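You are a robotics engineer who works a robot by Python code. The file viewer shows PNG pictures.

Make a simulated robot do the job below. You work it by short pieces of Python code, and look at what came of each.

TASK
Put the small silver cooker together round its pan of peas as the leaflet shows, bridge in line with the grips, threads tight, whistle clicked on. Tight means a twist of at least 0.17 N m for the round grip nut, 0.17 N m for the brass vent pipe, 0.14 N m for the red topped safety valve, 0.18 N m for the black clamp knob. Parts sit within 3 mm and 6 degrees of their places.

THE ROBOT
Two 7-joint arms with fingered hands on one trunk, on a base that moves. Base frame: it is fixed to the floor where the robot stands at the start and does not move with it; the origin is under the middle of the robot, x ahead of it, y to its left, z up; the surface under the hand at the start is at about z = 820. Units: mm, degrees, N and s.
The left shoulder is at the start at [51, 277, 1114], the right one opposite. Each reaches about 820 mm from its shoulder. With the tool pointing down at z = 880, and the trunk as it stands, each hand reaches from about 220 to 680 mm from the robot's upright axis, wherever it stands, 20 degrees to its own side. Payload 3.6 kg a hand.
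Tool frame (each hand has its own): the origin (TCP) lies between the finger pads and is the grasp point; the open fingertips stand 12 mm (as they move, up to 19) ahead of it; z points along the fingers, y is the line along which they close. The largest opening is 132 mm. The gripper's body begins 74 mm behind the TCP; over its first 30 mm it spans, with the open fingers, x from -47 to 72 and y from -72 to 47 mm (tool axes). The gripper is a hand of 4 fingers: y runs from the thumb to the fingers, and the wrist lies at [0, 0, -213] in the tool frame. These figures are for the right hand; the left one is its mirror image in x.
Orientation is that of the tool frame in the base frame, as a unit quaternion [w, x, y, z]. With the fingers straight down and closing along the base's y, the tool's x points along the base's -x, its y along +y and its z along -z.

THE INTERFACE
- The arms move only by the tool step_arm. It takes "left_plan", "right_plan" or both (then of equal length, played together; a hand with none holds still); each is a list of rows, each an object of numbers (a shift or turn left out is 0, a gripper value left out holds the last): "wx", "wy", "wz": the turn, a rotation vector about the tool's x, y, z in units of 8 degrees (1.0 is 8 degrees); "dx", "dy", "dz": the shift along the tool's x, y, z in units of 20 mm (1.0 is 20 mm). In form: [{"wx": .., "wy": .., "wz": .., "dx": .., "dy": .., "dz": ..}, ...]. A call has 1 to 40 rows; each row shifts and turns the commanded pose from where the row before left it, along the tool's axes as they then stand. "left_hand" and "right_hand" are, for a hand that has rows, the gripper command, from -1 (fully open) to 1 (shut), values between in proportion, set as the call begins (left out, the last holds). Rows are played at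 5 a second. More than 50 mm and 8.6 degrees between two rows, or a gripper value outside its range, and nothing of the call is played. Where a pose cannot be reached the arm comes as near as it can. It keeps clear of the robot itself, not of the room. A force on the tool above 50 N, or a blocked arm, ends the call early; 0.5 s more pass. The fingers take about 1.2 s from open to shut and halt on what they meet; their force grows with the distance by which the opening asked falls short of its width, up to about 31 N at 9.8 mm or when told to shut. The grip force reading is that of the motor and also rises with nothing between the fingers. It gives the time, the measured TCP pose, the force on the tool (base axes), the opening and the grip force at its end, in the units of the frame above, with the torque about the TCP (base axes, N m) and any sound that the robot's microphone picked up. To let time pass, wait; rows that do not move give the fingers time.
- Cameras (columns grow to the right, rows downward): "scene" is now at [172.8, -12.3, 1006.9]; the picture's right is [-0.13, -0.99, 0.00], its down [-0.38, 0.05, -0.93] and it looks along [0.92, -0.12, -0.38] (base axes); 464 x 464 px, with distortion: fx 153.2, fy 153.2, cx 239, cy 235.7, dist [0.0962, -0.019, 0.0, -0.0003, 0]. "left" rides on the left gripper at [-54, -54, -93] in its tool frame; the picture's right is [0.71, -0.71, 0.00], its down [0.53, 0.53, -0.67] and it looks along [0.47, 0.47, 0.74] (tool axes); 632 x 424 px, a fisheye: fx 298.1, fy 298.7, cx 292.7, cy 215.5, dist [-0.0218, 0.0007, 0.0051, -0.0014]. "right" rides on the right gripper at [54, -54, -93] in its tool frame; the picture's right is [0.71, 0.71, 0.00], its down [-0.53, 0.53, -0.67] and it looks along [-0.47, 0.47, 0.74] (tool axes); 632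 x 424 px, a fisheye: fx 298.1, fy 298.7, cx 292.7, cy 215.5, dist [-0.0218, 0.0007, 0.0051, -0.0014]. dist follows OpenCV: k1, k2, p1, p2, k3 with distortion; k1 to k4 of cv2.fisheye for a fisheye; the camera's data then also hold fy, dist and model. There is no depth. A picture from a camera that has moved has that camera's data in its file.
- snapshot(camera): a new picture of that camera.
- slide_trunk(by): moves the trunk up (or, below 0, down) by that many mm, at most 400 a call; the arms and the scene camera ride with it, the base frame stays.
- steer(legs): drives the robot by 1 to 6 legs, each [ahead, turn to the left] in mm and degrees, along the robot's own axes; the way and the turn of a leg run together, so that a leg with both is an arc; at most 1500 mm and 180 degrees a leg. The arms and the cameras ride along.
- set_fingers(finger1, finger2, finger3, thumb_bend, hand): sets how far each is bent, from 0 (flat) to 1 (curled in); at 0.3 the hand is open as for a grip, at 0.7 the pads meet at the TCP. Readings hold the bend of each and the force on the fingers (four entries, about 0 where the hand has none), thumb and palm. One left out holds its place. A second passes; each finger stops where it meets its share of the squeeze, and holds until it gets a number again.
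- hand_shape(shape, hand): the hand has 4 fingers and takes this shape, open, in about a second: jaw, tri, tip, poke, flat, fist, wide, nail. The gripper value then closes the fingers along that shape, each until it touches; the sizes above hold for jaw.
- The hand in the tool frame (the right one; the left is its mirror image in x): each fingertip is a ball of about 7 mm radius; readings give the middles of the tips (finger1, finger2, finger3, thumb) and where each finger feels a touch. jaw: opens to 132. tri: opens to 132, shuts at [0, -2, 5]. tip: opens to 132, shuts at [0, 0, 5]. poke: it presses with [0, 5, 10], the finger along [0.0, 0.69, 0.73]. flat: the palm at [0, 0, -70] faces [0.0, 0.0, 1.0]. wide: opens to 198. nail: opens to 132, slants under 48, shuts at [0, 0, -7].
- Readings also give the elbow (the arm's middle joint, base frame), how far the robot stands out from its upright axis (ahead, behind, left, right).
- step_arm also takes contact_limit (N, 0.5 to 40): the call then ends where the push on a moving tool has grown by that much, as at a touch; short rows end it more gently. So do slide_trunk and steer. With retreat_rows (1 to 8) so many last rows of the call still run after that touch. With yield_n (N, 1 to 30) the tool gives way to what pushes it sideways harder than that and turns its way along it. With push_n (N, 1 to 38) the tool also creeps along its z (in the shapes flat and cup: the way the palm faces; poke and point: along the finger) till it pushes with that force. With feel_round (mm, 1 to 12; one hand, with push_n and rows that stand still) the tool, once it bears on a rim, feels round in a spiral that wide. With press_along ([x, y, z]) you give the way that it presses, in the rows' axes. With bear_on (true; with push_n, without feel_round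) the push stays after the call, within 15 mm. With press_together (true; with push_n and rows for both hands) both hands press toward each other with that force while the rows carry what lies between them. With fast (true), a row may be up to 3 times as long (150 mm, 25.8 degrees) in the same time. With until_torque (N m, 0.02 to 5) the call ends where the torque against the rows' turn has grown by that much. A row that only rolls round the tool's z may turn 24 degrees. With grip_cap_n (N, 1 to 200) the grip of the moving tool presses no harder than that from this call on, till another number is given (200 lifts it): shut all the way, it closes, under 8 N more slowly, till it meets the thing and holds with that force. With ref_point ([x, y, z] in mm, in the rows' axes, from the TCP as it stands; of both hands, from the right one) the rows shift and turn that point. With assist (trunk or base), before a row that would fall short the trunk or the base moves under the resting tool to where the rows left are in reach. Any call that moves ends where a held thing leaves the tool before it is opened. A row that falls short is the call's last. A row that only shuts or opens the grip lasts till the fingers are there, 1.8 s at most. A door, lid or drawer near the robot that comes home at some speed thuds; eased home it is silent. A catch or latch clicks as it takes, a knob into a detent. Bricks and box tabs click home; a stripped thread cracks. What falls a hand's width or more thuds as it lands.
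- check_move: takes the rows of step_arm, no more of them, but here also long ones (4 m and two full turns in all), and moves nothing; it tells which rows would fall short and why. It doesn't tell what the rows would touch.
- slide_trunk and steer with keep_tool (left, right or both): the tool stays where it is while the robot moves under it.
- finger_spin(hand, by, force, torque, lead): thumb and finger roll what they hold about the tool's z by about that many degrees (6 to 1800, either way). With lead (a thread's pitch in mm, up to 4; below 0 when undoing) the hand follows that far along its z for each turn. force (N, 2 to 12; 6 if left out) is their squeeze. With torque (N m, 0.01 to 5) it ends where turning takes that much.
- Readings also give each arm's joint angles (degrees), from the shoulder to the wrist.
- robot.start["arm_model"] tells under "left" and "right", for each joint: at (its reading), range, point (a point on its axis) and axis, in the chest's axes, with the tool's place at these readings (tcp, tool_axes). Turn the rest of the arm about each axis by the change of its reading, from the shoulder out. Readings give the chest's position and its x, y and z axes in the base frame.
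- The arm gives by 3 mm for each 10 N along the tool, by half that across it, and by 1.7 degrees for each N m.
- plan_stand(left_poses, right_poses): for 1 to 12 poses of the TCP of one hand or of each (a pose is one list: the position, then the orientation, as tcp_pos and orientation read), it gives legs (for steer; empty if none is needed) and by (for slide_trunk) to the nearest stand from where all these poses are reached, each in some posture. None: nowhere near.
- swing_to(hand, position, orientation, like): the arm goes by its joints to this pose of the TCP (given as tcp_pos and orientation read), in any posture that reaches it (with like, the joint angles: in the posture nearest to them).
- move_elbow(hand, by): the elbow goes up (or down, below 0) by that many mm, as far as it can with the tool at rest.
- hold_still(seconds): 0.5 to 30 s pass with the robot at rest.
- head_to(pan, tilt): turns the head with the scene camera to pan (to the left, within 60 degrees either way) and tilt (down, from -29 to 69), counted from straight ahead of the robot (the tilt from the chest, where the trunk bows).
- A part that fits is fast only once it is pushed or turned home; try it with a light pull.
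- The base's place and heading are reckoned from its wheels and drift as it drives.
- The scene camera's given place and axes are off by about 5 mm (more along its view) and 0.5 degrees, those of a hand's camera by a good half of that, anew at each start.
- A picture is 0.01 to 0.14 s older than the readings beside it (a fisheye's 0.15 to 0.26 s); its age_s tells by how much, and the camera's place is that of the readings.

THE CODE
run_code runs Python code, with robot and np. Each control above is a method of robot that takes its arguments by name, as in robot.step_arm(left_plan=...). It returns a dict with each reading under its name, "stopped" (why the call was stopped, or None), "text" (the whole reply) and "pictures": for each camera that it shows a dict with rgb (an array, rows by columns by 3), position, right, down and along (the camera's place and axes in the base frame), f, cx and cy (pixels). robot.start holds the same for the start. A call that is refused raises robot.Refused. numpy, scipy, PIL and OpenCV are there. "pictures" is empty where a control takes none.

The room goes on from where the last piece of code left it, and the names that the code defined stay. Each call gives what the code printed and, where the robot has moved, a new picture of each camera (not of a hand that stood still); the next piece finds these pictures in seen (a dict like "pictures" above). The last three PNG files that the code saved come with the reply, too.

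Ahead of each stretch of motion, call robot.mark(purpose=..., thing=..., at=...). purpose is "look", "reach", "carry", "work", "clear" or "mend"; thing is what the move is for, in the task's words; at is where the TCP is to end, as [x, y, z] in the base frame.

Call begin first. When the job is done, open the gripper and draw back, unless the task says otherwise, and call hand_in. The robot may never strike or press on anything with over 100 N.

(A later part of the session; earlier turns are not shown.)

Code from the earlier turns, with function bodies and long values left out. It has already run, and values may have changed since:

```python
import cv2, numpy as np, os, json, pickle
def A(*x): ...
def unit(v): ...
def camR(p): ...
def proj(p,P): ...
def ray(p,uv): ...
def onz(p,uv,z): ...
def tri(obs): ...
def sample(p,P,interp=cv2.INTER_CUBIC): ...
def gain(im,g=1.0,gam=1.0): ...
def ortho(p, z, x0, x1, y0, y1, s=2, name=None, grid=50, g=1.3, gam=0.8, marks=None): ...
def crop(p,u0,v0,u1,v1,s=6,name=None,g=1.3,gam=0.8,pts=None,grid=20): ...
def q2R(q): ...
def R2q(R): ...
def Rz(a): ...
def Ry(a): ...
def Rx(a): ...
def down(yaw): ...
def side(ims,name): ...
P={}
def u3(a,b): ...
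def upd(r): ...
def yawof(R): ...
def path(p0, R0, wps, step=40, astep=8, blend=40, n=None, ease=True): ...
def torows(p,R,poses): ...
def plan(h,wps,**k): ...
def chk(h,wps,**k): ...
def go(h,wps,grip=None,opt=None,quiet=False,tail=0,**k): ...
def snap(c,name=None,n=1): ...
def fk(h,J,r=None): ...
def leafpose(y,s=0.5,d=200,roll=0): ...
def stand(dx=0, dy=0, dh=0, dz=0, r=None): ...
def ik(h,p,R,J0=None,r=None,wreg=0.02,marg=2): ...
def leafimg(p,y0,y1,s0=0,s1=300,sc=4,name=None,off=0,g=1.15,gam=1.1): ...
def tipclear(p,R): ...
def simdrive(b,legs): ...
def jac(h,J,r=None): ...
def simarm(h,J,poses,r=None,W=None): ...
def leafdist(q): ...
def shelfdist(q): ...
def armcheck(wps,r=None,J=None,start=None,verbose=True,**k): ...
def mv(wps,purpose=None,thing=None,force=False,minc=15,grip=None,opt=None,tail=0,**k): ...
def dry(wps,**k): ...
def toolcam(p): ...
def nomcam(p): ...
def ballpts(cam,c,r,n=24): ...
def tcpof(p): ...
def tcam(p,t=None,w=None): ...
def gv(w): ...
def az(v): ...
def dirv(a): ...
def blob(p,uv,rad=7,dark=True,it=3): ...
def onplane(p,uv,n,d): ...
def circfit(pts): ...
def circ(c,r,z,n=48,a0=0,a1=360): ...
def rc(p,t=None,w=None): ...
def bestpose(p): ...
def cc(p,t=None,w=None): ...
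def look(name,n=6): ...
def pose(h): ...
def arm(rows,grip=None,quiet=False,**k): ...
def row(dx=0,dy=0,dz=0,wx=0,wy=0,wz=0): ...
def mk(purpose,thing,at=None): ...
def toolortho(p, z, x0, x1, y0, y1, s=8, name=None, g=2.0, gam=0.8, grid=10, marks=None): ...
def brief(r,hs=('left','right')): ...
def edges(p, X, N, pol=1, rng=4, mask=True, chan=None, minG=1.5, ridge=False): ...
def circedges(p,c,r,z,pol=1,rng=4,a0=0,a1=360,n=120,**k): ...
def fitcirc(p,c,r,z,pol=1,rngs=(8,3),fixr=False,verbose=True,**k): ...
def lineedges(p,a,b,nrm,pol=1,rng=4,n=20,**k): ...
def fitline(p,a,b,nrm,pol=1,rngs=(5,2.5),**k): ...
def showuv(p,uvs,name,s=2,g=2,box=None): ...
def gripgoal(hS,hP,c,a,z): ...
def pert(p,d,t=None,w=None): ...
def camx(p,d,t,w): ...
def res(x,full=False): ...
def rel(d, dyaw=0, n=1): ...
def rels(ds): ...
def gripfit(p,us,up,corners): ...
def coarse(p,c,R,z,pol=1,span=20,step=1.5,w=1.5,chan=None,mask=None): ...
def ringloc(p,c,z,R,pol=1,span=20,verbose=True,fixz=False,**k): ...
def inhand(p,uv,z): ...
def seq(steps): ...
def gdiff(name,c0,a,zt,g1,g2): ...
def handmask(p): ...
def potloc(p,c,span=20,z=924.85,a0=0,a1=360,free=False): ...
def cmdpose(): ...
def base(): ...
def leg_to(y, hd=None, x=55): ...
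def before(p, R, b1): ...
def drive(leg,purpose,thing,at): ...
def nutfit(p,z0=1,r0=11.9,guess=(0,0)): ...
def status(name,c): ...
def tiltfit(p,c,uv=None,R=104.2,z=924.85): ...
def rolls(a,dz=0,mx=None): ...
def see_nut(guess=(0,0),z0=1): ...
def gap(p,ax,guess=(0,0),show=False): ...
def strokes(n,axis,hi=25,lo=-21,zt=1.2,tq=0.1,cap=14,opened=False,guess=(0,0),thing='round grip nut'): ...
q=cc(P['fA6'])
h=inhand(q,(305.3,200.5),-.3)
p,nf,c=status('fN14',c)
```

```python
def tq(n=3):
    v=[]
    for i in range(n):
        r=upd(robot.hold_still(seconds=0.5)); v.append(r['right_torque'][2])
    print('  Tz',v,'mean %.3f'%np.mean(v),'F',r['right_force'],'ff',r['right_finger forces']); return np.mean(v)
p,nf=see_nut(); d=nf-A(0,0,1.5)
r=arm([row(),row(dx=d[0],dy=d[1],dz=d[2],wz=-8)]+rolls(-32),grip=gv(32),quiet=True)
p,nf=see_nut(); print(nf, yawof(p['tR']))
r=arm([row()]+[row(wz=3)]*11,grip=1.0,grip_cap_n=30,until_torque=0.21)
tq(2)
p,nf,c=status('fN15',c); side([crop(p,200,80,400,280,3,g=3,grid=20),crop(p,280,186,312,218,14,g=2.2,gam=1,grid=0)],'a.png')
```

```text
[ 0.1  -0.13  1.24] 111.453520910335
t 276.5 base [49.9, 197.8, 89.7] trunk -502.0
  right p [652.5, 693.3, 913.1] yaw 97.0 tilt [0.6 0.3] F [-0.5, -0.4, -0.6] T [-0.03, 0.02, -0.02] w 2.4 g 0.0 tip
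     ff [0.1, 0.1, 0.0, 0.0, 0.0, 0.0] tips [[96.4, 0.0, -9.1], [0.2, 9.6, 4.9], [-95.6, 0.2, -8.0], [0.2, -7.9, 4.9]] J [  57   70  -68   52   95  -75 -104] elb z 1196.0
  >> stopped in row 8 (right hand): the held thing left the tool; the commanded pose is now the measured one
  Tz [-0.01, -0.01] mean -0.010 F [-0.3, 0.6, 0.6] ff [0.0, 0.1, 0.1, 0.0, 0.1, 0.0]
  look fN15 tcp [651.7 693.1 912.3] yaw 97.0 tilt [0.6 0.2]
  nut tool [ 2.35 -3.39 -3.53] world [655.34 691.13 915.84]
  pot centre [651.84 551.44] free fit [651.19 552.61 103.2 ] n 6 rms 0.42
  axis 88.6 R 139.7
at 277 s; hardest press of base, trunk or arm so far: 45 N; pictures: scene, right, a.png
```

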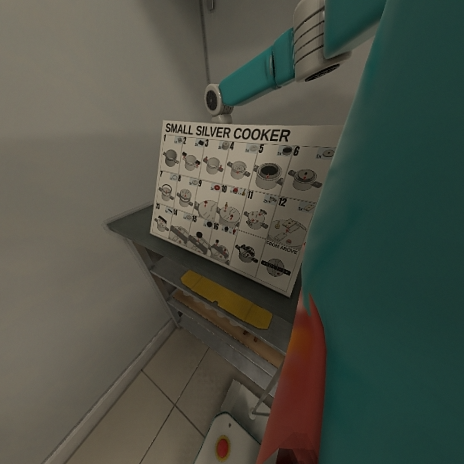

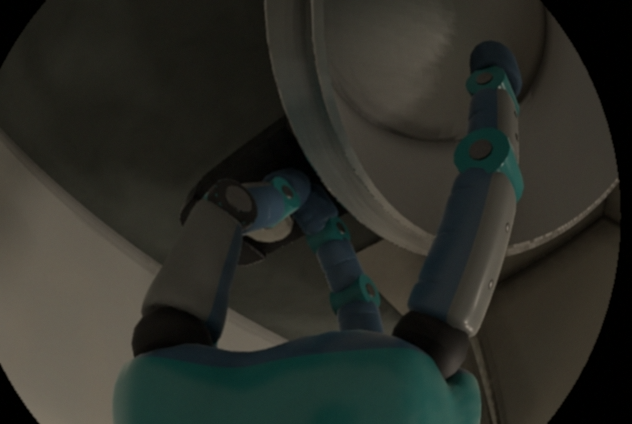

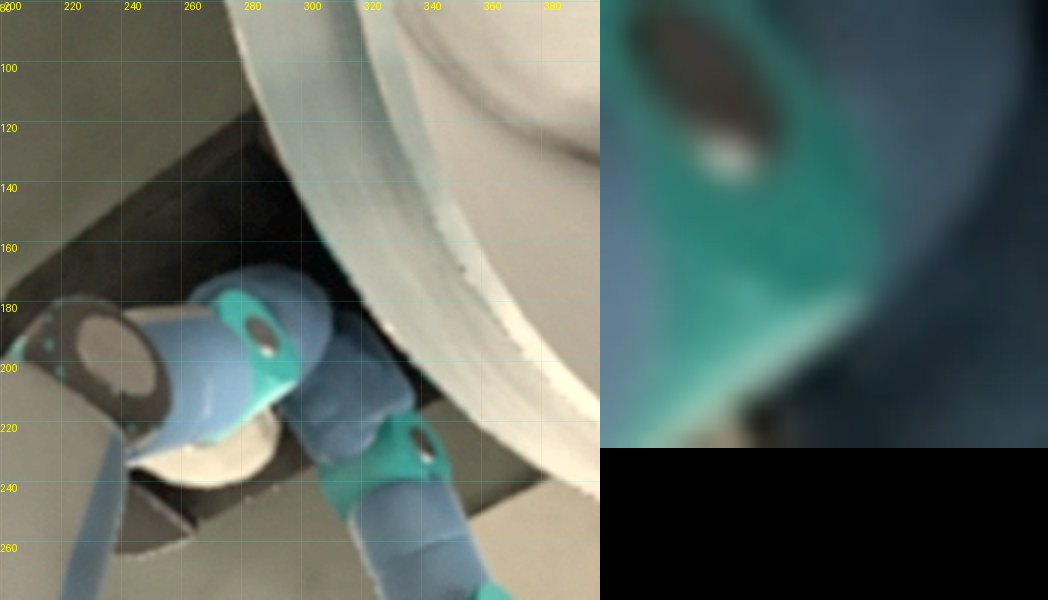

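```python
mk('mend','round grip nut',[652,705,955])
p0,R0_=pose('right')
r=arm([row()],grip=gv(30),quiet=True); print(r['right_finger forces'],r['right_force'])
r=mv([(p0+A(0,0,36),None),(p0+A(0,14,44),down(120))],step=12,blend=8)
r=upd(robot.hand_shape(shape='jaw',hand='right'))
r=arm([row(wz=-14)],grip=gv(36))
p=look('fN16'); c=potloc(p,(652,568)); ortho(p,911,600,720,640,770,6,'a.png',g=2.6,grid=10)
```

```text
[0.0, 0.2, 0.0, 0.1, 0.0, 0.0] [-0.5, -0.5, 0.6]
clear: shelf 204 leaflet arm 58 hand 100 | elbow z 1200..1215 end [ 578.  431. 1214.] J [  62.   69.  -67.   49.   95.  -81. -129.] err 0.0
t 280.2 base [49.9, 197.8, 89.7] trunk -502.0
  right p [650.7, 706.2, 957.9] yaw 120.1 tilt [ 0.2 -0.1] F [-0.1, -0.3, 0.0] T [0.01, -0.01, 0.01] w 29.8 g 0.1 tip
     ff [0.0, 0.0, 0.0, 0.0, 0.1, 0.0] tips [[93.0, -0.4, -7.1], [0.3, 20.8, 5.4], [-95.8, 0.0, -8.9], [-0.3, -21.1, 5.0]] J [  61   70  -66   50   93  -81 -128] elb z 1212.6
t 281.9 base [49.9, 197.8, 89.7] trunk -502.0
  right p [650.2, 705.5, 954.5] yaw 134.1 tilt [ 0.2 -0.2] F [0.2, 0.0, -0.7] T [-0.02, 0.03, -0.02] w 99.9 g 0.1 jaw
     ff [0.0, 0.0, 0.1, 0.1, 0.0, 0.0] tips [[50.7, -0.5, 5.4], [-0.2, 50.9, 5.3], [-52.3, 0.1, 6.1], [-0.3, -55.4, 5.9]] J [  61   69  -65   50   93  -81 -142] elb z 1211.1
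  look fN16 tcp [650.5 705.8 955.8] yaw 134.0 tilt [ 0.1 -0.2]
  pot centre [655.08 571.18] free fit [654.91 571.21 104.01] n 54 rms 0.16
at 283 s; hardest press of base, trunk or arm so far: 45 N; pictures: scene, right, a.png
```

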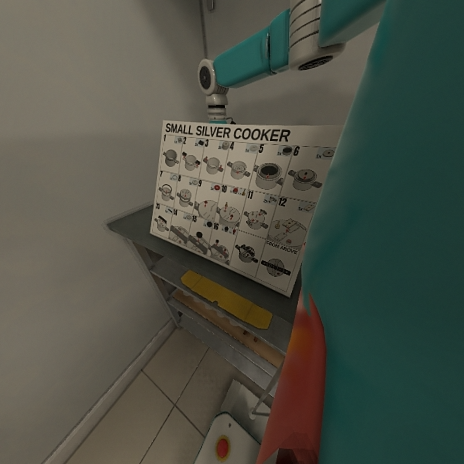

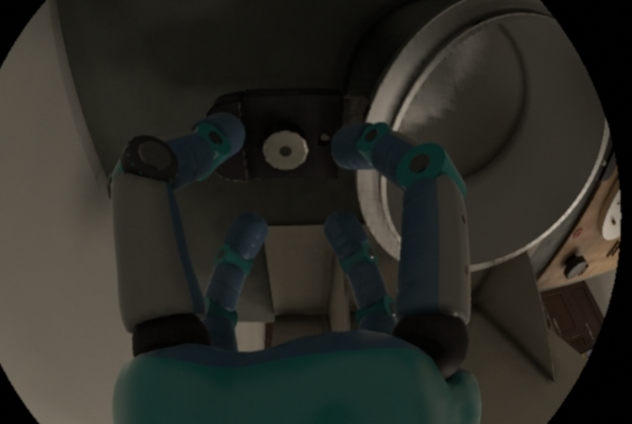

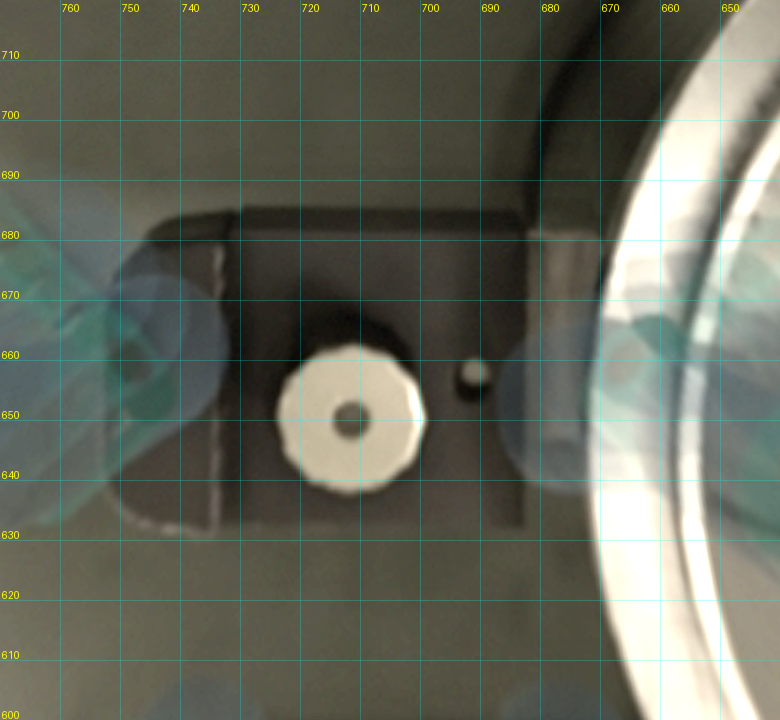

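```python
p=look('fN17'); w=onz(p,blob(p,(286,151),8),912); print(w)
t=A(w[0],w[1],914)
r=mv([(t+A(0,0,20),down(141)),(t+A(0,0,9),None)],'work','round grip nut',grip=gv(29),step=10,blend=5,tail=2)
p,nf=see_nut(z0=11); print(nf); crop(p,230,120,380,270,5,'a.png',g=3,grid=20)
```

```text
look fN17 tcp [650.5 705.8 955.8] yaw 134.0 tilt [ 0.1 -0.2]
[650.45 711.39 912.  ]
clear: shelf 207 leaflet arm 52 hand 100 | elbow z 1193..1209 end [ 568.  440. 1193.] J [  59.   65.  -65.   44.   93.  -78. -152.] err 0.0
t 284.5 base [49.9, 197.8, 89.7] trunk -502.0
  right p [652.5, 711.6, 922.8] yaw 140.8 tilt [-0.1  0. ] F [-0.6, -0.2, 0.0] T [0.01, 0.0, -0.03] w 29.4 g 0.0 jaw
     ff [0.1, 0.1, 0.1, 0.0, 0.0, 0.1] tips [[21.1, -0.7, 5.5], [-0.5, 20.4, 5.1], [-21.4, 0.5, 5.4], [-0.2, -20.4, 5.0]] J [  59   65  -64   43   92  -79 -152] elb z 1193.2
  >> left_mean force: [0.1, 0.06, -0.32]
  >> right_mean force: [0.05, 0.41, 0.18]
[-1.86  3.43 12.6 ]
at 285 s; hardest press of base, trunk or arm so far: 45 N; pictures: scene, right, a.png
```

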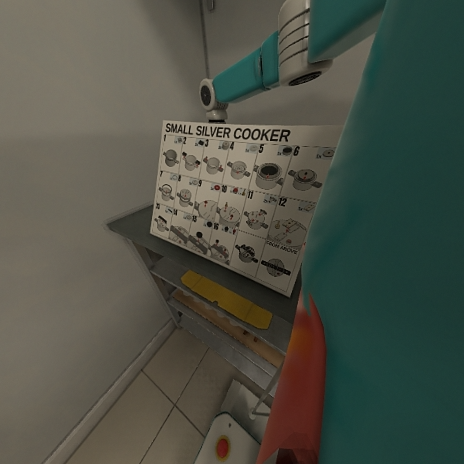

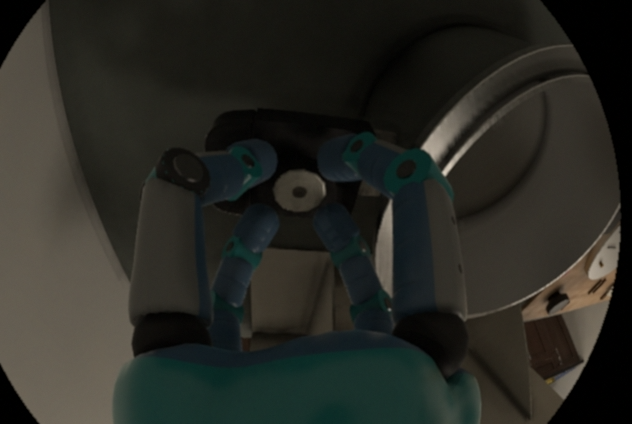

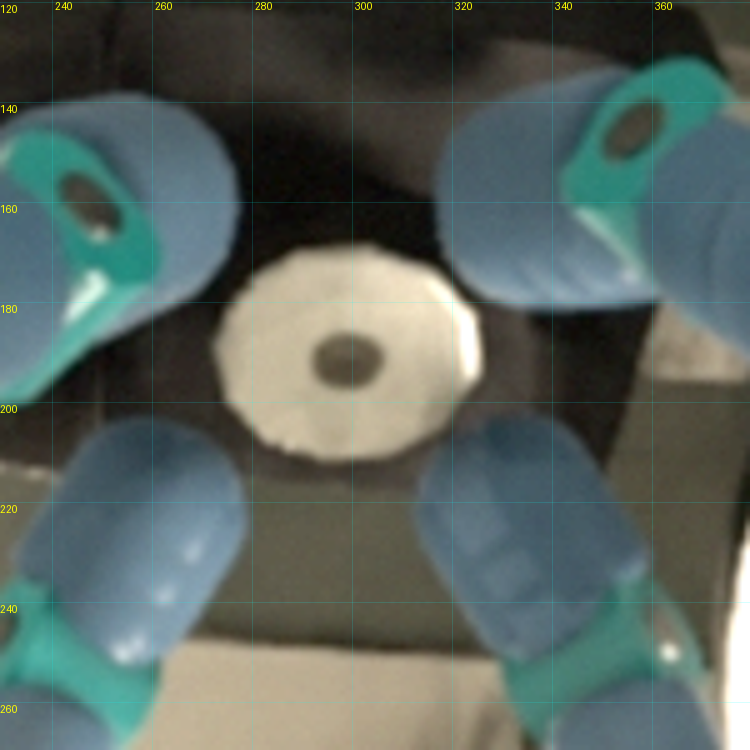

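```python
r=arm([row(dx=-1.2,dy=2.4,dz=2),row(dz=3.5),row(dz=3.5)],contact_limit=2.5)
p,nf=see_nut(z0=3); print(nf); crop(p,230,120,380,270,4,'a.png',g=3,grid=20)
```

```text
t 285.6 base [49.9, 197.8, 89.7] trunk -502.0
  right p [648.9, 709.2, 914.9] yaw 140.8 tilt [-0.1  0. ] F [0.2, -0.6, -1.0] T [0.01, 0.06, -0.01] w 29.4 g 0.1 jaw
     ff [0.1, 0.0, 0.0, 0.0, 0.0, 0.1] tips [[21.1, -0.7, 5.5], [-0.5, 20.4, 5.1], [-21.4, 0.5, 5.4], [-0.2, -20.4, 5.0]] J [  58   65  -64   44   92  -78 -152] elb z 1189.9
[-0.25 -1.54  3.52]
at 286 s; hardest press of base, trunk or arm so far: 45 N; pictures: scene, right, a.png
```

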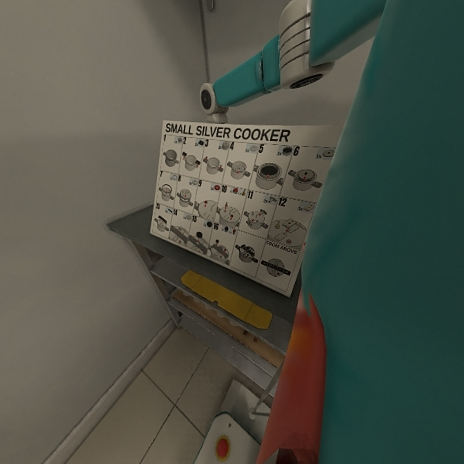

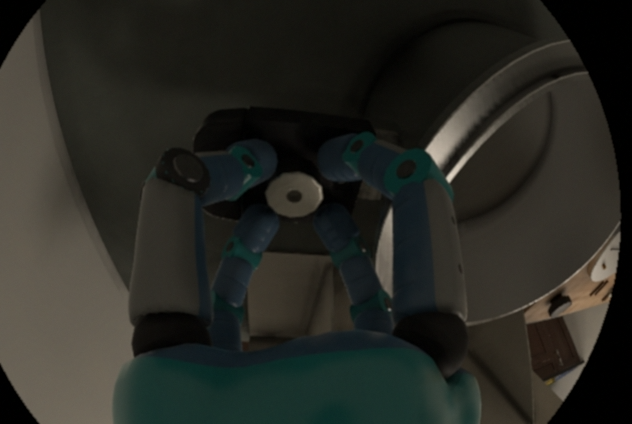

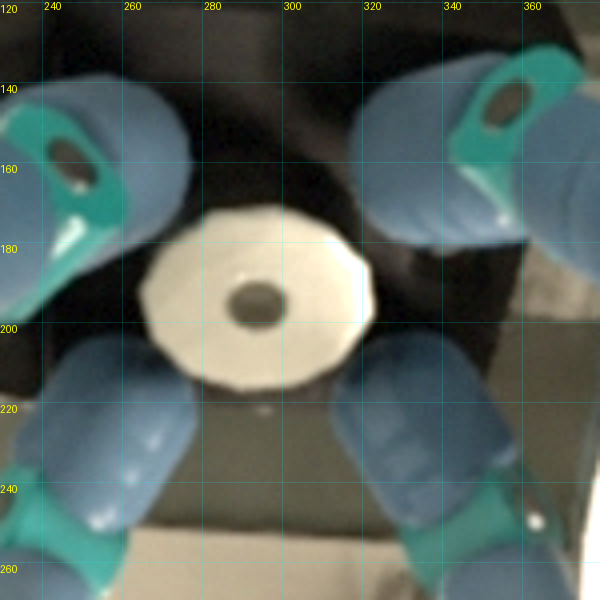

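```python
r=arm([row(dy=-.8,dz=1.5)],quiet=True)
r=arm([row()],grip=1.0,grip_cap_n=22)
p,nf=see_nut(z0=2); print(nf); c=potloc(p,c,span=0); c0=c.copy()
r=arm([row(wz=2)]*12,until_torque=0.2)
tq(2)
p,nf,c=status('fN18',c); print('pot moved',c-c0); crop(p,230,120,380,270,4,'a.png',g=3,grid=20)
```

```text
t 286.9 base [49.9, 197.8, 89.7] trunk -502.0
  right p [648.2, 710.8, 912.2] yaw 140.8 tilt [-0.1 -0.1] F [-1.3, 0.0, -0.7] T [0.02, 0.04, -0.06] w 19.6 g 15.3 jaw
     ff [2.9, 3.5, 3.3, 0.0, 3.8, 0.1] tips [[18.2, 0.3, 4.9], [0.7, 15.6, 5.9], [-16.0, -0.1, 5.0], [0.1, -17.0, 5.2]] J [  58   64  -64   43   92  -78 -152] elb z 1187.5
  >> left_mean force: [-0.06, 0.2, -0.08]
  >> right_mean force: [0.2, -0.08, 0.9]
  >> right_touch: [[13.2, -0.9, 4.7], [0.9, 11.4, 5.9], [-10.8, 0.8, 4.2], [0.2, -11.5, 5.4]]
[ 0.5  -0.25  2.58]
  pot centre [654.97 570.49] free fit [655.04 570.48 104.38] n 29 rms 0.33
t 290.5 base [49.9, 197.8, 89.7] trunk -499.0
  right p [649.2, 710.7, 911.8] yaw 125.3 tilt [-0.2 -0. ] F [1.8, 2.7, 0.3] T [0.03, -0.03, 0.16] w 20.7 g 21.5 jaw
     ff [17.6, 17.9, 18.4, 0.1, 21.3, 0.0] tips [[15.1, -0.1, 3.9], [0.0, 13.6, 4.3], [-14.0, 0.0, 3.8], [-0.1, -15.7, 4.3]] J [  60   65  -68   43   94  -77 -136] elb z 1189.7
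  >> right_touch: [[11.7, -0.3, 4.1], [0.0, 10.8, 4.3], [-10.1, -0.4, 4.0], [0.4, -12.2, 5.2]]
  >> stopped in row 9 (right hand): the torque grew by the amount asked; the commanded pose is now the measured one
  Tz [0.2, 0.18] mean 0.190 F [0.8, 2.4, -0.3] ff [17.5, 17.9, 18.4, 0.1, 21.2, 0.0]
  look fN18 tcp [649.  711.2 912. ] yaw 125.3 tilt [-0.2 -0. ]
  nut tool [-0.24  0.41  2.1 ] world [648.51 711.11 909.87]
  pot centre [653.69 570.1 ] free fit [654.33 569.49 104.81] n 30 rms 0.23
  axis 92.1 R 141.1
pot moved [-1.28 -0.39  0.  ]
at 292 s; hardest press of base, trunk or arm so far: 45 N; pictures: scene, right, a.png
```

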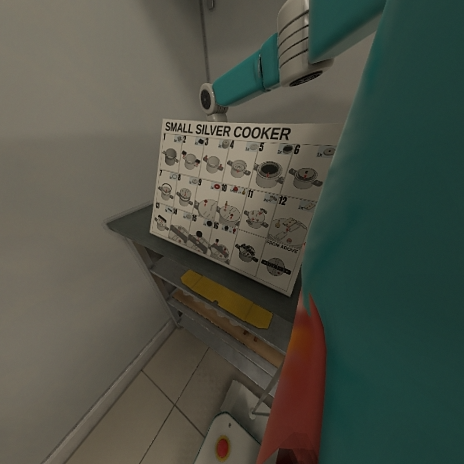

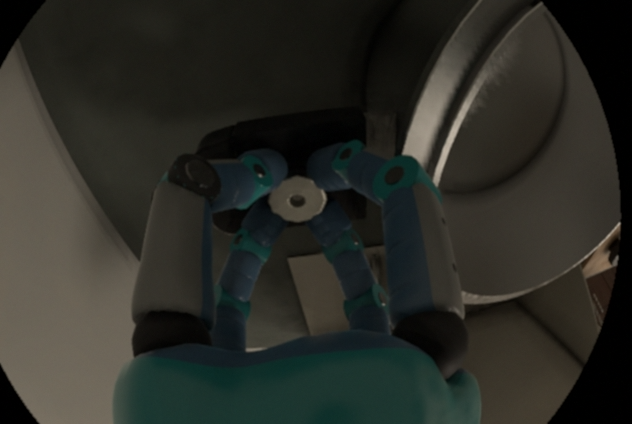

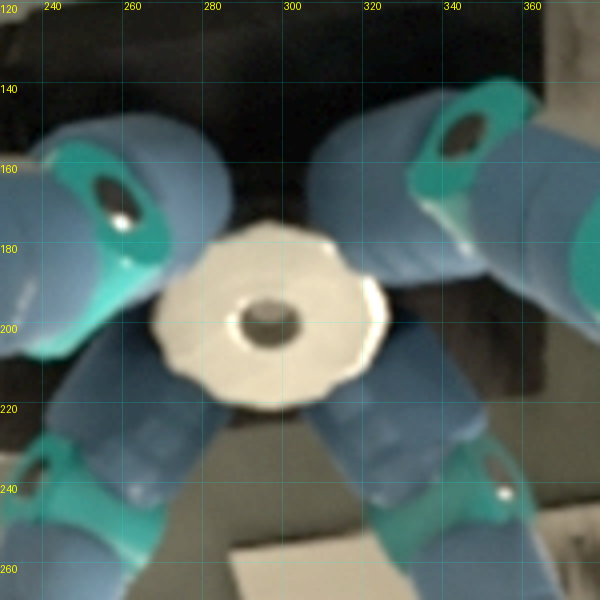

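```python
for k in range(4):
    r=arm([row(wz=1.5),row(wz=1.5)],quiet=True); print(yawof(q2R(r['right_orientation'])),r['right_torque'])
    m=tq(3)
    if m>0.215: break
p,nf,c=status('fN19',c); print('pot moved',c-c0); crop(p,230,120,380,270,4,'a.png',g=3,grid=20)
```

```text
122.76999875638488 [0.04, -0.01, 0.27]
  Tz [0.25, 0.25, 0.26] mean 0.253 F [-1.5, 0.3, 0.4] ff [17.7, 19.4, 18.4, 0.1, 19.3, 0.1]
  look fN19 tcp [649.3 710.8 912. ] yaw 122.8 tilt [-0.2 -0.1]
  nut tool [-0.29  0.74  2.09] world [648.49 710.68 909.9 ]
  pot centre [653.55 569.71] free fit [654.15 569.09 104.8 ] n 30 rms 0.19
  axis 92.1 R 141.1
pot moved [-1.42 -0.78  0.  ]
at 294 s; hardest press of base, trunk or arm so far: 45 N; pictures: scene, a.png
```

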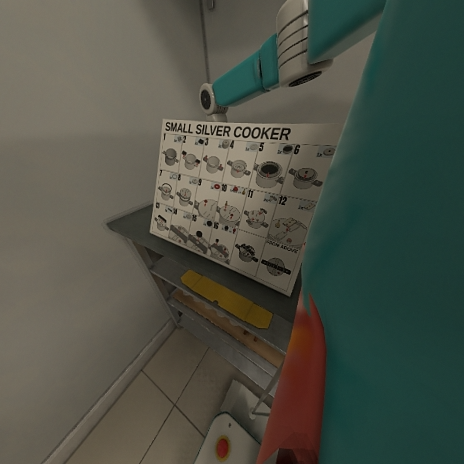

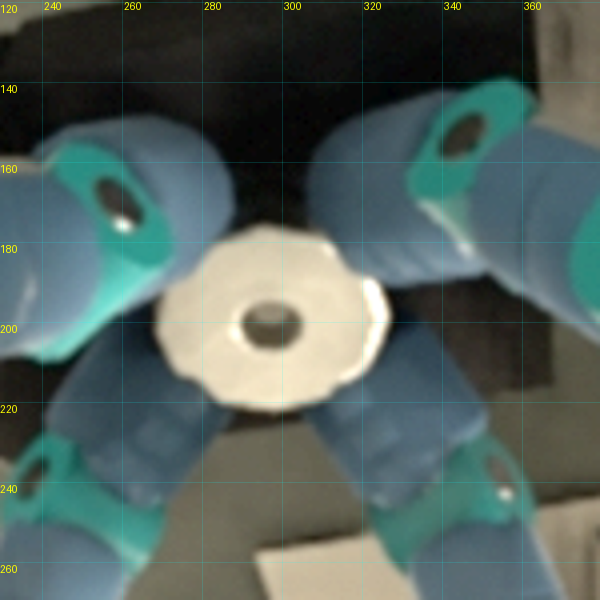

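```python
mk('clear','round grip nut',[645,560,1005])
r=arm([row()],grip=gv(28),quiet=True); print(r['right_finger forces'],r['right_force'])
p0,R0_=pose('right')
r=mv([(p0+A(0,0,45),None),(A(648,690,995),down(100)),(A(635,530,1005),down(15))],blend=25)
p=look('pot5'); c=potloc(p,(654,570)); POTC=c.copy()
leg,b1=leg_to(-655); print(leg,b1)
drive(leg,'reach','second round grip nut',[640,-325,1005])
p=look('b3')
r=mv([(A(450,-325,985),down(8)),(A(336,-322,885),down(5))],'reach','second round grip nut',blend=70,grip=gv(40))
if r: p=look('n2a'); ortho(p,841,290,410,-380,-260,6,'a.png',g=2,grid=10)
```

```text
[0.1, 0.1, 0.3, 0.0, 0.1, 0.0] [0.2, 0.0, 0.5]
clear: shelf 111 leaflet arm 56 hand 63 | elbow z 1198..1316 end [ 632.  258. 1317.] J [ 50. 108. -69. 102. 105. -68. -10.] err 0.0
t 298.3 base [49.8, 197.8, 89.7] trunk -499.0
  right p [633.4, 529.6, 1003.9] yaw 14.9 tilt [0.2 0.1] F [-0.6, 0.4, -0.7] T [-0.03, 0.0, -0.03] w 27.9 g 0.2 jaw
     ff [0.1, 0.1, 0.0, 0.1, 0.0, 0.0] tips [[20.1, -0.1, 5.3], [-0.4, 19.4, 4.3], [-20.3, 0.3, 5.3], [0.2, -20.9, 4.7]] J [ 47 108 -66 103 104 -68  -9] elb z 1320.6
  look pot5 tcp [ 633.5  529.2 1003.7] yaw 15.0 tilt [0.2 0.2]
  pot centre [652.91 566.45] free fit [652.67 566.06 103.78] n 58 rms 0.13
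[-852.8, 1.2987203590055572] [  55.   -654.98   91.  ]
t 303.0 base [64.7, -628.0, 93.7] trunk -501.0
  right p [623.4, -258.4, 1004.3] yaw 18.9 tilt [0.2 0.3] F [-0.6, -0.3, 0.5] T [-0.02, 0.0, 0.02] w 27.9 g 0.1 jaw
     ff [0.0, 0.0, 0.0, 0.1, 0.0, 0.1] tips [[20.1, -0.1, 5.3], [-0.4, 19.4, 4.3], [-20.3, 0.3, 5.3], [0.2, -20.9, 4.7]] J [ 48 108 -66 103 104 -68  -9] elb z 1317.0
  look b3 tcp [ 623.3 -259.1 1004.3] yaw 18.9 tilt [0.2 0.3]
clear: shelf 105 leaflet arm 505 hand 486 | elbow z 1174..1322 end [ 602. -408. 1174.] J [ 46.  72. -71. 135.  65. -77.  72.] err 0.0
t 305.5 base [64.7, -627.6, 93.8] trunk -501.0
  right p [334.3, -320.4, 882.9] yaw 5.0 tilt [ 0.1 -0.1] F [0.4, 0.0, 0.2] T [0.01, -0.02, -0.02] w 39.9 g 0.1 jaw
     ff [0.0, 0.1, 0.0, 0.0, 0.1, 0.0] tips [[26.2, 0.1, 4.6], [-0.2, 25.9, 5.2], [-26.9, -0.3, 4.7], [-0.4, -26.1, 5.6]] J [ 46  72 -70 135  65 -78  73] elb z 1170.5
  look n2a tcp [ 334.3 -320.6  882.8] yaw 5.1 tilt [ 0.1 -0.1]
at 305 s; hardest press of base, trunk or arm so far: 45 N; pictures: scene, right, left, a.png
```

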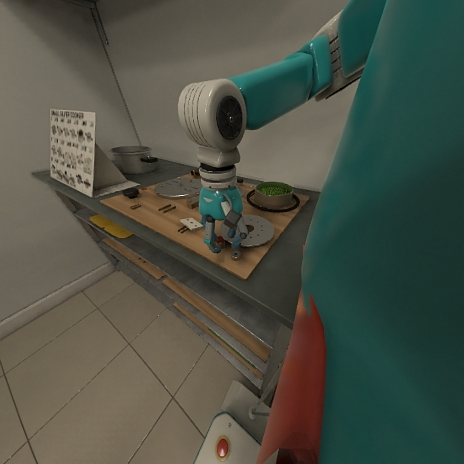

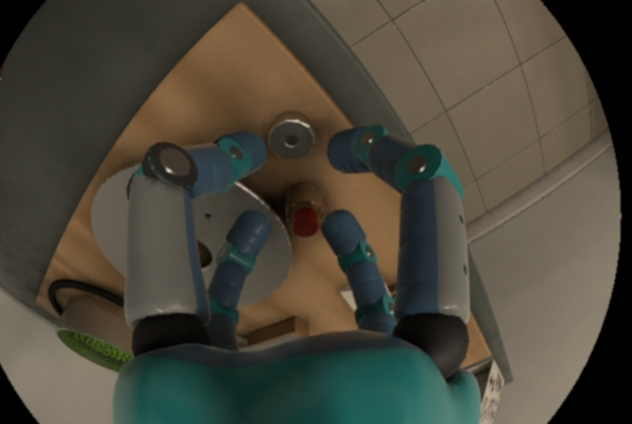

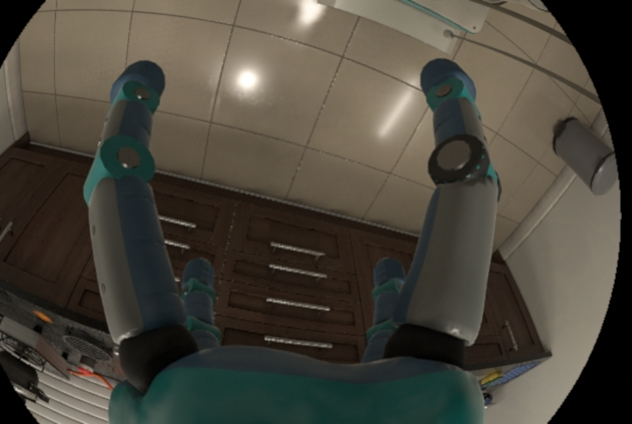

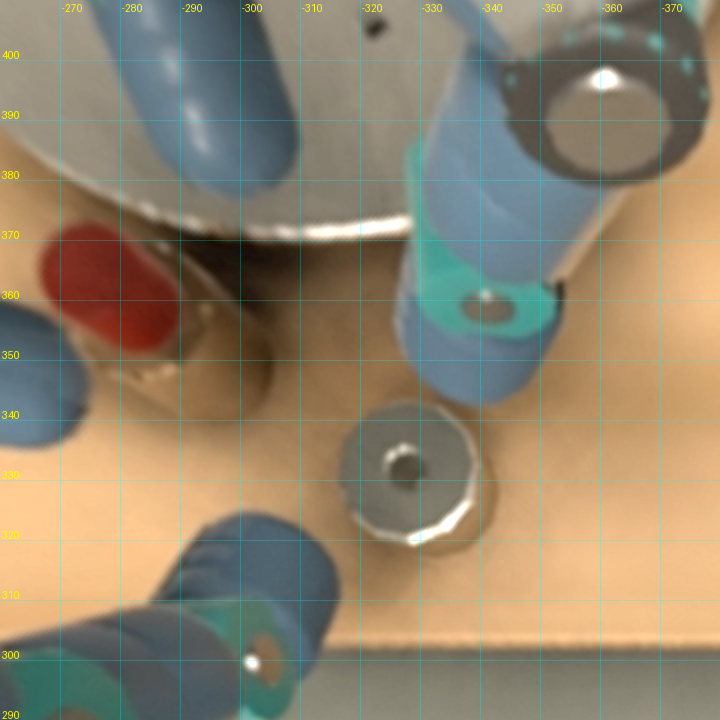

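```python
r=mv([(A(331.5,-327.5,866),down(3)),(A(331.5,-327.5,855),None)],'reach','second round grip nut',grip=gv(31),step=10,blend=8,tail=1)
def nutfit(p,z0=1,r0=11.9,guess=(0,0),pol=1,chan=None):
    cam=tcam(p); c,r_,uv=fitcirc(cam,guess,r0,z0,pol=pol,rngs=(5,3,2),mask=False,n=72,verbose=False,chan=chan)
    z=cam['position'][2]+(z0-cam['position'][2])*r0/r_; cf,e=circfit(onz(cam,uv,z)); return A(cf[0],cf[1],z),r_
p=look('n2b'); toolortho(p,14,-25,25,-25,25,10,'a.png',grid=5); print(nutfit(p,14,11.6,pol=1,chan=(-1,0,1.3)))
```

```text
clear: shelf 225 leaflet arm 557 hand 525 | elbow z 1150..1166 end [ 597. -407. 1151.] J [ 43.  70. -72. 133.  60. -76.  75.] err 0.0
t 306.9 base [64.7, -627.5, 93.7] trunk -501.0
  right p [332.2, -327.5, 855.6] yaw 3.0 tilt [-0.1 -0. ] F [-0.1, 0.3, 0.5] T [0.01, 0.03, 0.01] w 29.8 g 0.0 jaw
     ff [0.0, 0.1, 0.0, 0.0, 0.0, 0.1] tips [[22.0, 0.8, 4.8], [0.3, 22.0, 4.8], [-21.3, -0.2, 4.9], [0.1, -22.6, 4.7]] J [ 43  70 -72 134  60 -76  76] elb z 1151.6
  look n2b tcp [ 331.7 -328.4  855.8] yaw 2.9 tilt [-0.1  0. ]
numpy/_core/_methods.py:222: RuntimeWarning: Degrees of freedom <= 0 for slice
  ret = _var(a, axis=axis, dtype=dtype, out=out, ddof=ddof,
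numpy/_core/_methods.py:180: RuntimeWarning: invalid value encountered in divide
  arrmean = um.true_divide(arrmean, div, out=arrmean,
numpy/_core/_methods.py:214: RuntimeWarning: invalid value encountered in scalar divide
  ret = ret.dtype.type(ret / rcount)
(array([ 0.,  0., 14.]), np.float64(11.6))
at 307 s; hardest press of base, trunk or arm so far: 45 N; pictures: scene, right, a.png
```

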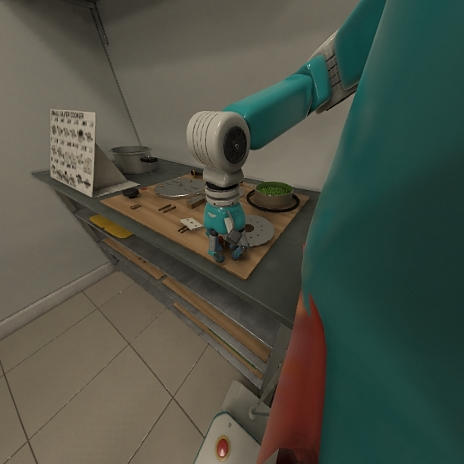

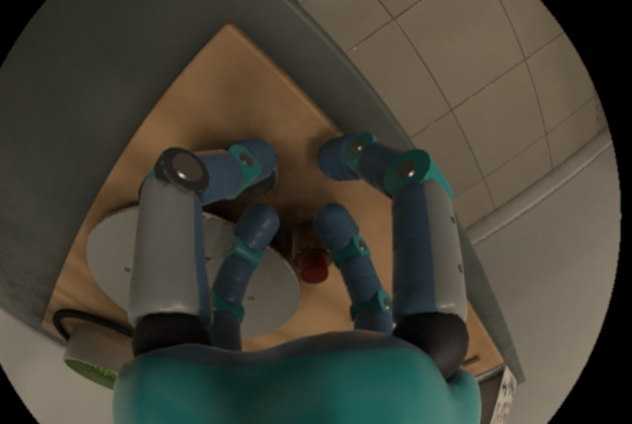

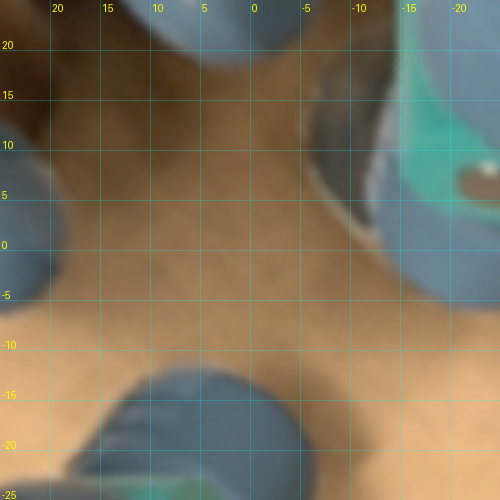

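```python
p=cc(P['n2b']); q=cc(P['n2a'])
print(onz(q,A(242,2.5),829),onz(p,A(231.5,23),829))
side([ortho(q,841,290,400,-380,-270,6,None,g=2,grid=10),ortho(p,841,290,400,-380,-270,6,None,g=2,grid=10)],'a.png')
side([crop(p,200,120,360,290,5,g=2.4,grid=0),crop(cc(snap('scene',None,4)) if False else snap('scene',None,4),200,220,260,280,12,g=1.8,grid=0)],'b.png')
```

```text
[ 303.95 -396.42  829.  ] [ 304.12 -396.98  829.  ]
at 307 s; hardest press of base, trunk or arm so far: 45 N; pictures: a.png, b.png
```

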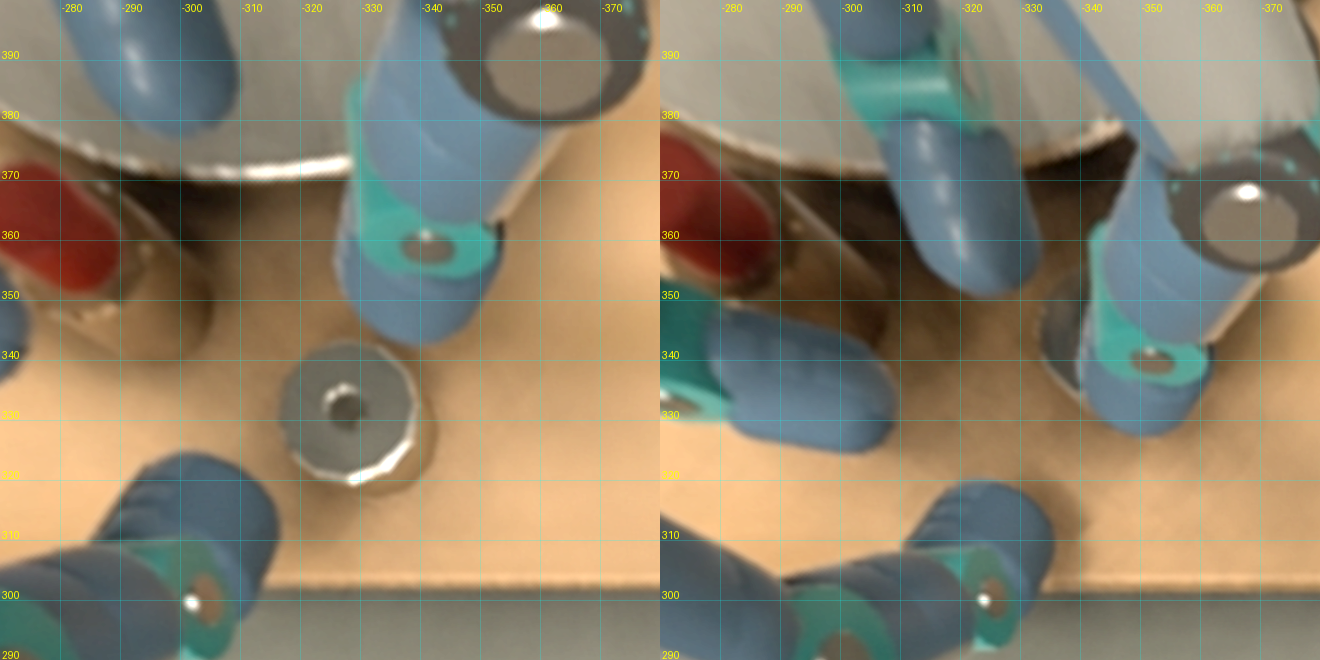

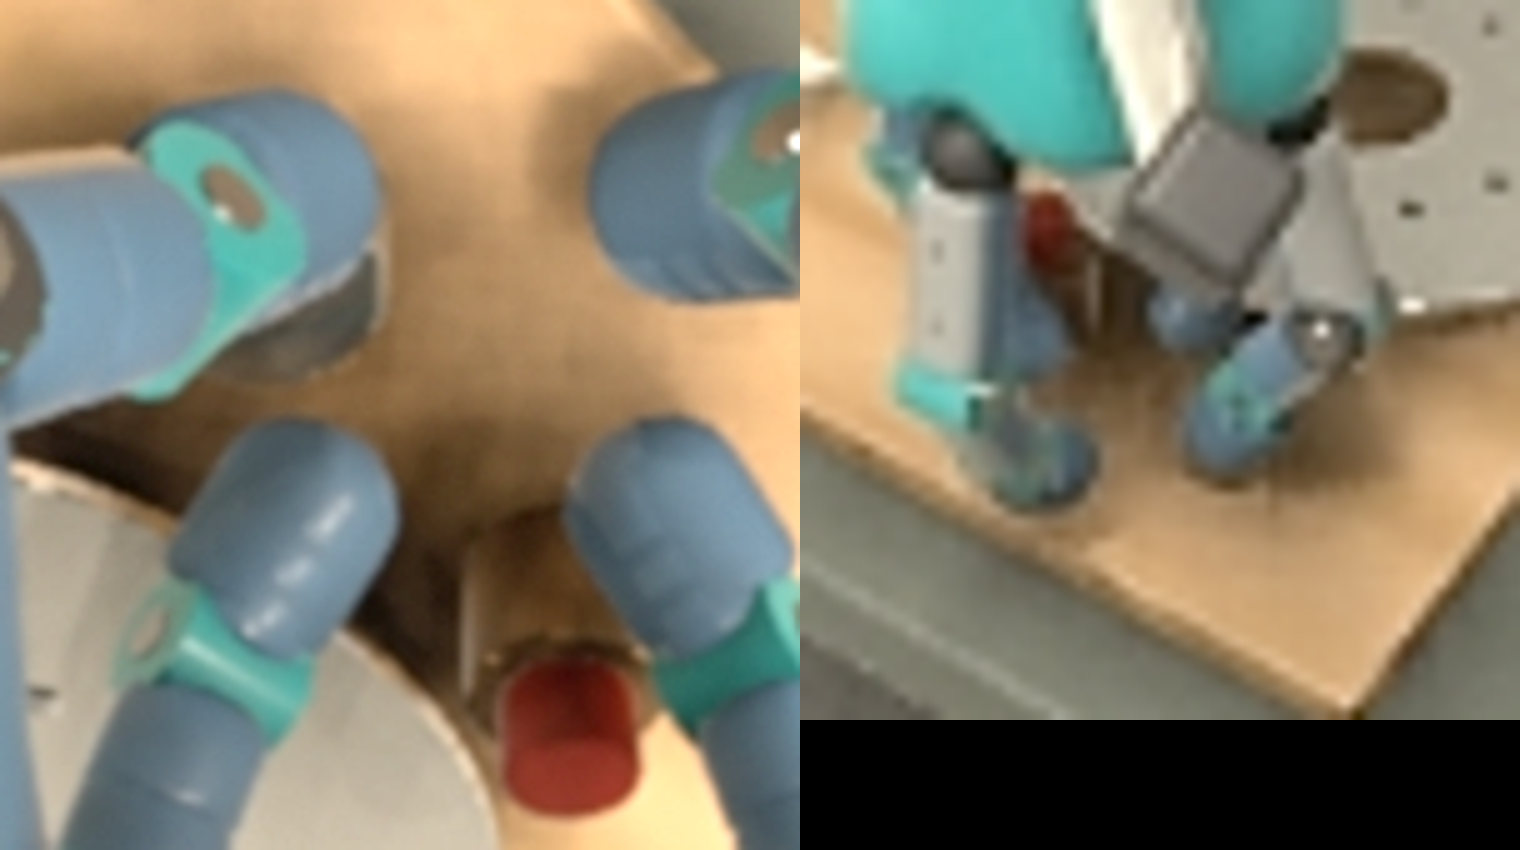

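```python
r=mv([(A(335,-333,863),down(15)),(A(343.5,-344.5,860),down(42))],'mend','second round grip nut',step=10,blend=8,tail=1)
p=look('n2c'); toolortho(p,p['tp'][2]-841,-25,25,-25,25,10,'a.png',grid=5)
```

```text
clear: shelf 222 leaflet arm 563 hand 532 | elbow z 1154..1173 end [ 606. -413. 1174.] J [ 46.  74. -78. 137.  59. -73.  39.] err 0.0
t 308.4 base [64.7, -627.5, 93.7] trunk -501.0
  right p [344.0, -344.7, 860.9] yaw 42.2 tilt [-0.2 -0.2] F [0.4, 0.6, 0.1] T [0.02, 0.0, 0.0] w 29.8 g 0.0 jaw
     ff [0.0, 0.0, 0.0, 0.1, 0.1, 0.1] tips [[22.0, 0.8, 4.8], [0.3, 22.0, 4.8], [-21.3, -0.2, 4.9], [0.1, -22.6, 4.7]] J [ 46  74 -78 137  59 -72  39] elb z 1174.0
  look n2c tcp [ 344.4 -345.2  860.8] yaw 42.0 tilt [-0.1 -0.1]
at 308 s; hardest press of base, trunk or arm so far: 45 N; pictures: scene, right, a.png
```

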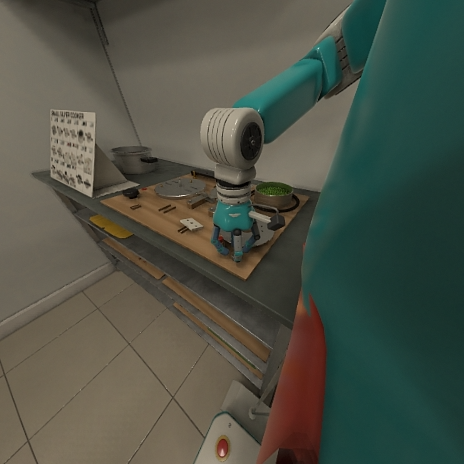

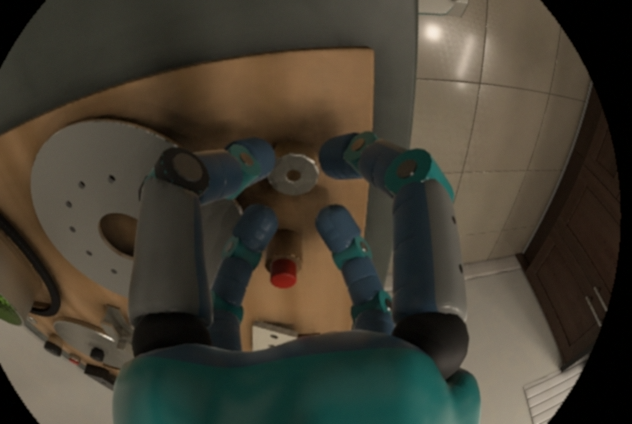

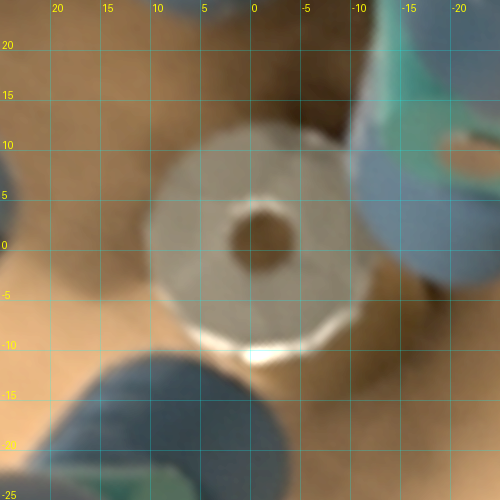

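```python
mk('reach','second round grip nut',[345,-344.5,843.5])
r=arm([row(dx=-.8,dy=-.8,dz=6),row(dz=6),row(dz=3),row(dz=2.3)],contact_limit=2.5)
p=look('n2d'); h=inhand(p,blob(p,(295,198),9),2.3); print(h)
if np.hypot(h[0],h[1])<4:
    r=arm([row(),row()],grip=1.0,grip_cap_n=12)
    mk('carry','second round grip nut',[345,-344.5,890])
    r=arm([row(dz=-6),row(dz=-12),row(dz=-18),row(dz=-12)])
    p=look('n2e'); toolortho(p,2,-25,25,-25,25,10,'a.png',grid=5)
```

```text
t 309.7 base [64.7, -627.5, 93.7] trunk -501.0
  right p [346.3, -343.8, 842.5] yaw 41.7 tilt [-0.1 -0.1] F [0.2, 0.4, 0.8] T [-0.02, 0.0, -0.02] w 29.8 g 0.0 jaw
     ff [0.0, 0.1, 0.0, 0.0, 0.0, 0.0] tips [[22.0, 0.8, 4.8], [0.3, 22.0, 4.8], [-21.3, -0.2, 4.9], [0.1, -22.6, 4.7]] J [ 44  73 -79 135  56 -71  38] elb z 1166.4
  look n2d tcp [ 346.5 -345.3  842.9] yaw 41.8 tilt [-0.1 -0.1]
[-0.17  1.78  2.3 ]
t 311.0 base [64.7, -627.5, 93.7] trunk -501.0
  right p [346.6, -344.1, 842.4] yaw 41.7 tilt [-0.1 -0.1] F [0.2, -0.6, -0.1] T [-0.02, -0.02, 0.01] w 18.7 g 12.4 jaw
     ff [10.7, 11.2, 10.5, 0.0, 10.7, 0.0] tips [[14.7, 0.1, 3.5], [0.4, 15.8, 5.4], [-14.7, 0.3, 4.5], [-0.2, -14.3, 4.9]] J [ 44  73 -79 135  56 -71  38] elb z 1166.4
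  >> left_mean force: [-0.14, 0.07, 0.39]
  >> right_mean force: [0.26, -0.09, 0.43]
  >> right_touch: [[12.3, -0.3, 4.6], [1.4, 12.3, 5.4], [-10.0, 0.7, 4.8], [-0.5, -10.6, 4.5]]
t 312.2 base [64.7, -627.5, 93.7] trunk -501.0
  right p [347.4, -345.2, 892.3] yaw 41.7 tilt [-0.1 -0.1] F [-0.2, 1.4, 0.0] T [-0.04, -0.01, -0.02] w 18.7 g 11.7 jaw
     ff [10.5, 11.2, 10.5, 0.1, 10.7, 0.1] tips [[14.7, 0.1, 3.5], [0.4, 15.8, 5.4], [-14.7, 0.3, 4.5], [-0.2, -14.3, 4.9]] J [ 49  78 -76 141  64 -74  38] elb z 1201.2
  >> right_touch: [[12.1, -1.1, 3.7], [1.0, 11.1, 5.0], [-11.0, 0.8, 4.4], [-1.0, -11.1, 5.3]]
  look n2e tcp [ 347.6 -345.8  893. ] yaw 41.8 tilt [-0.1 -0.1]
at 312 s; hardest press of base, trunk or arm so far: 45 N; pictures: scene, right, a.png
```

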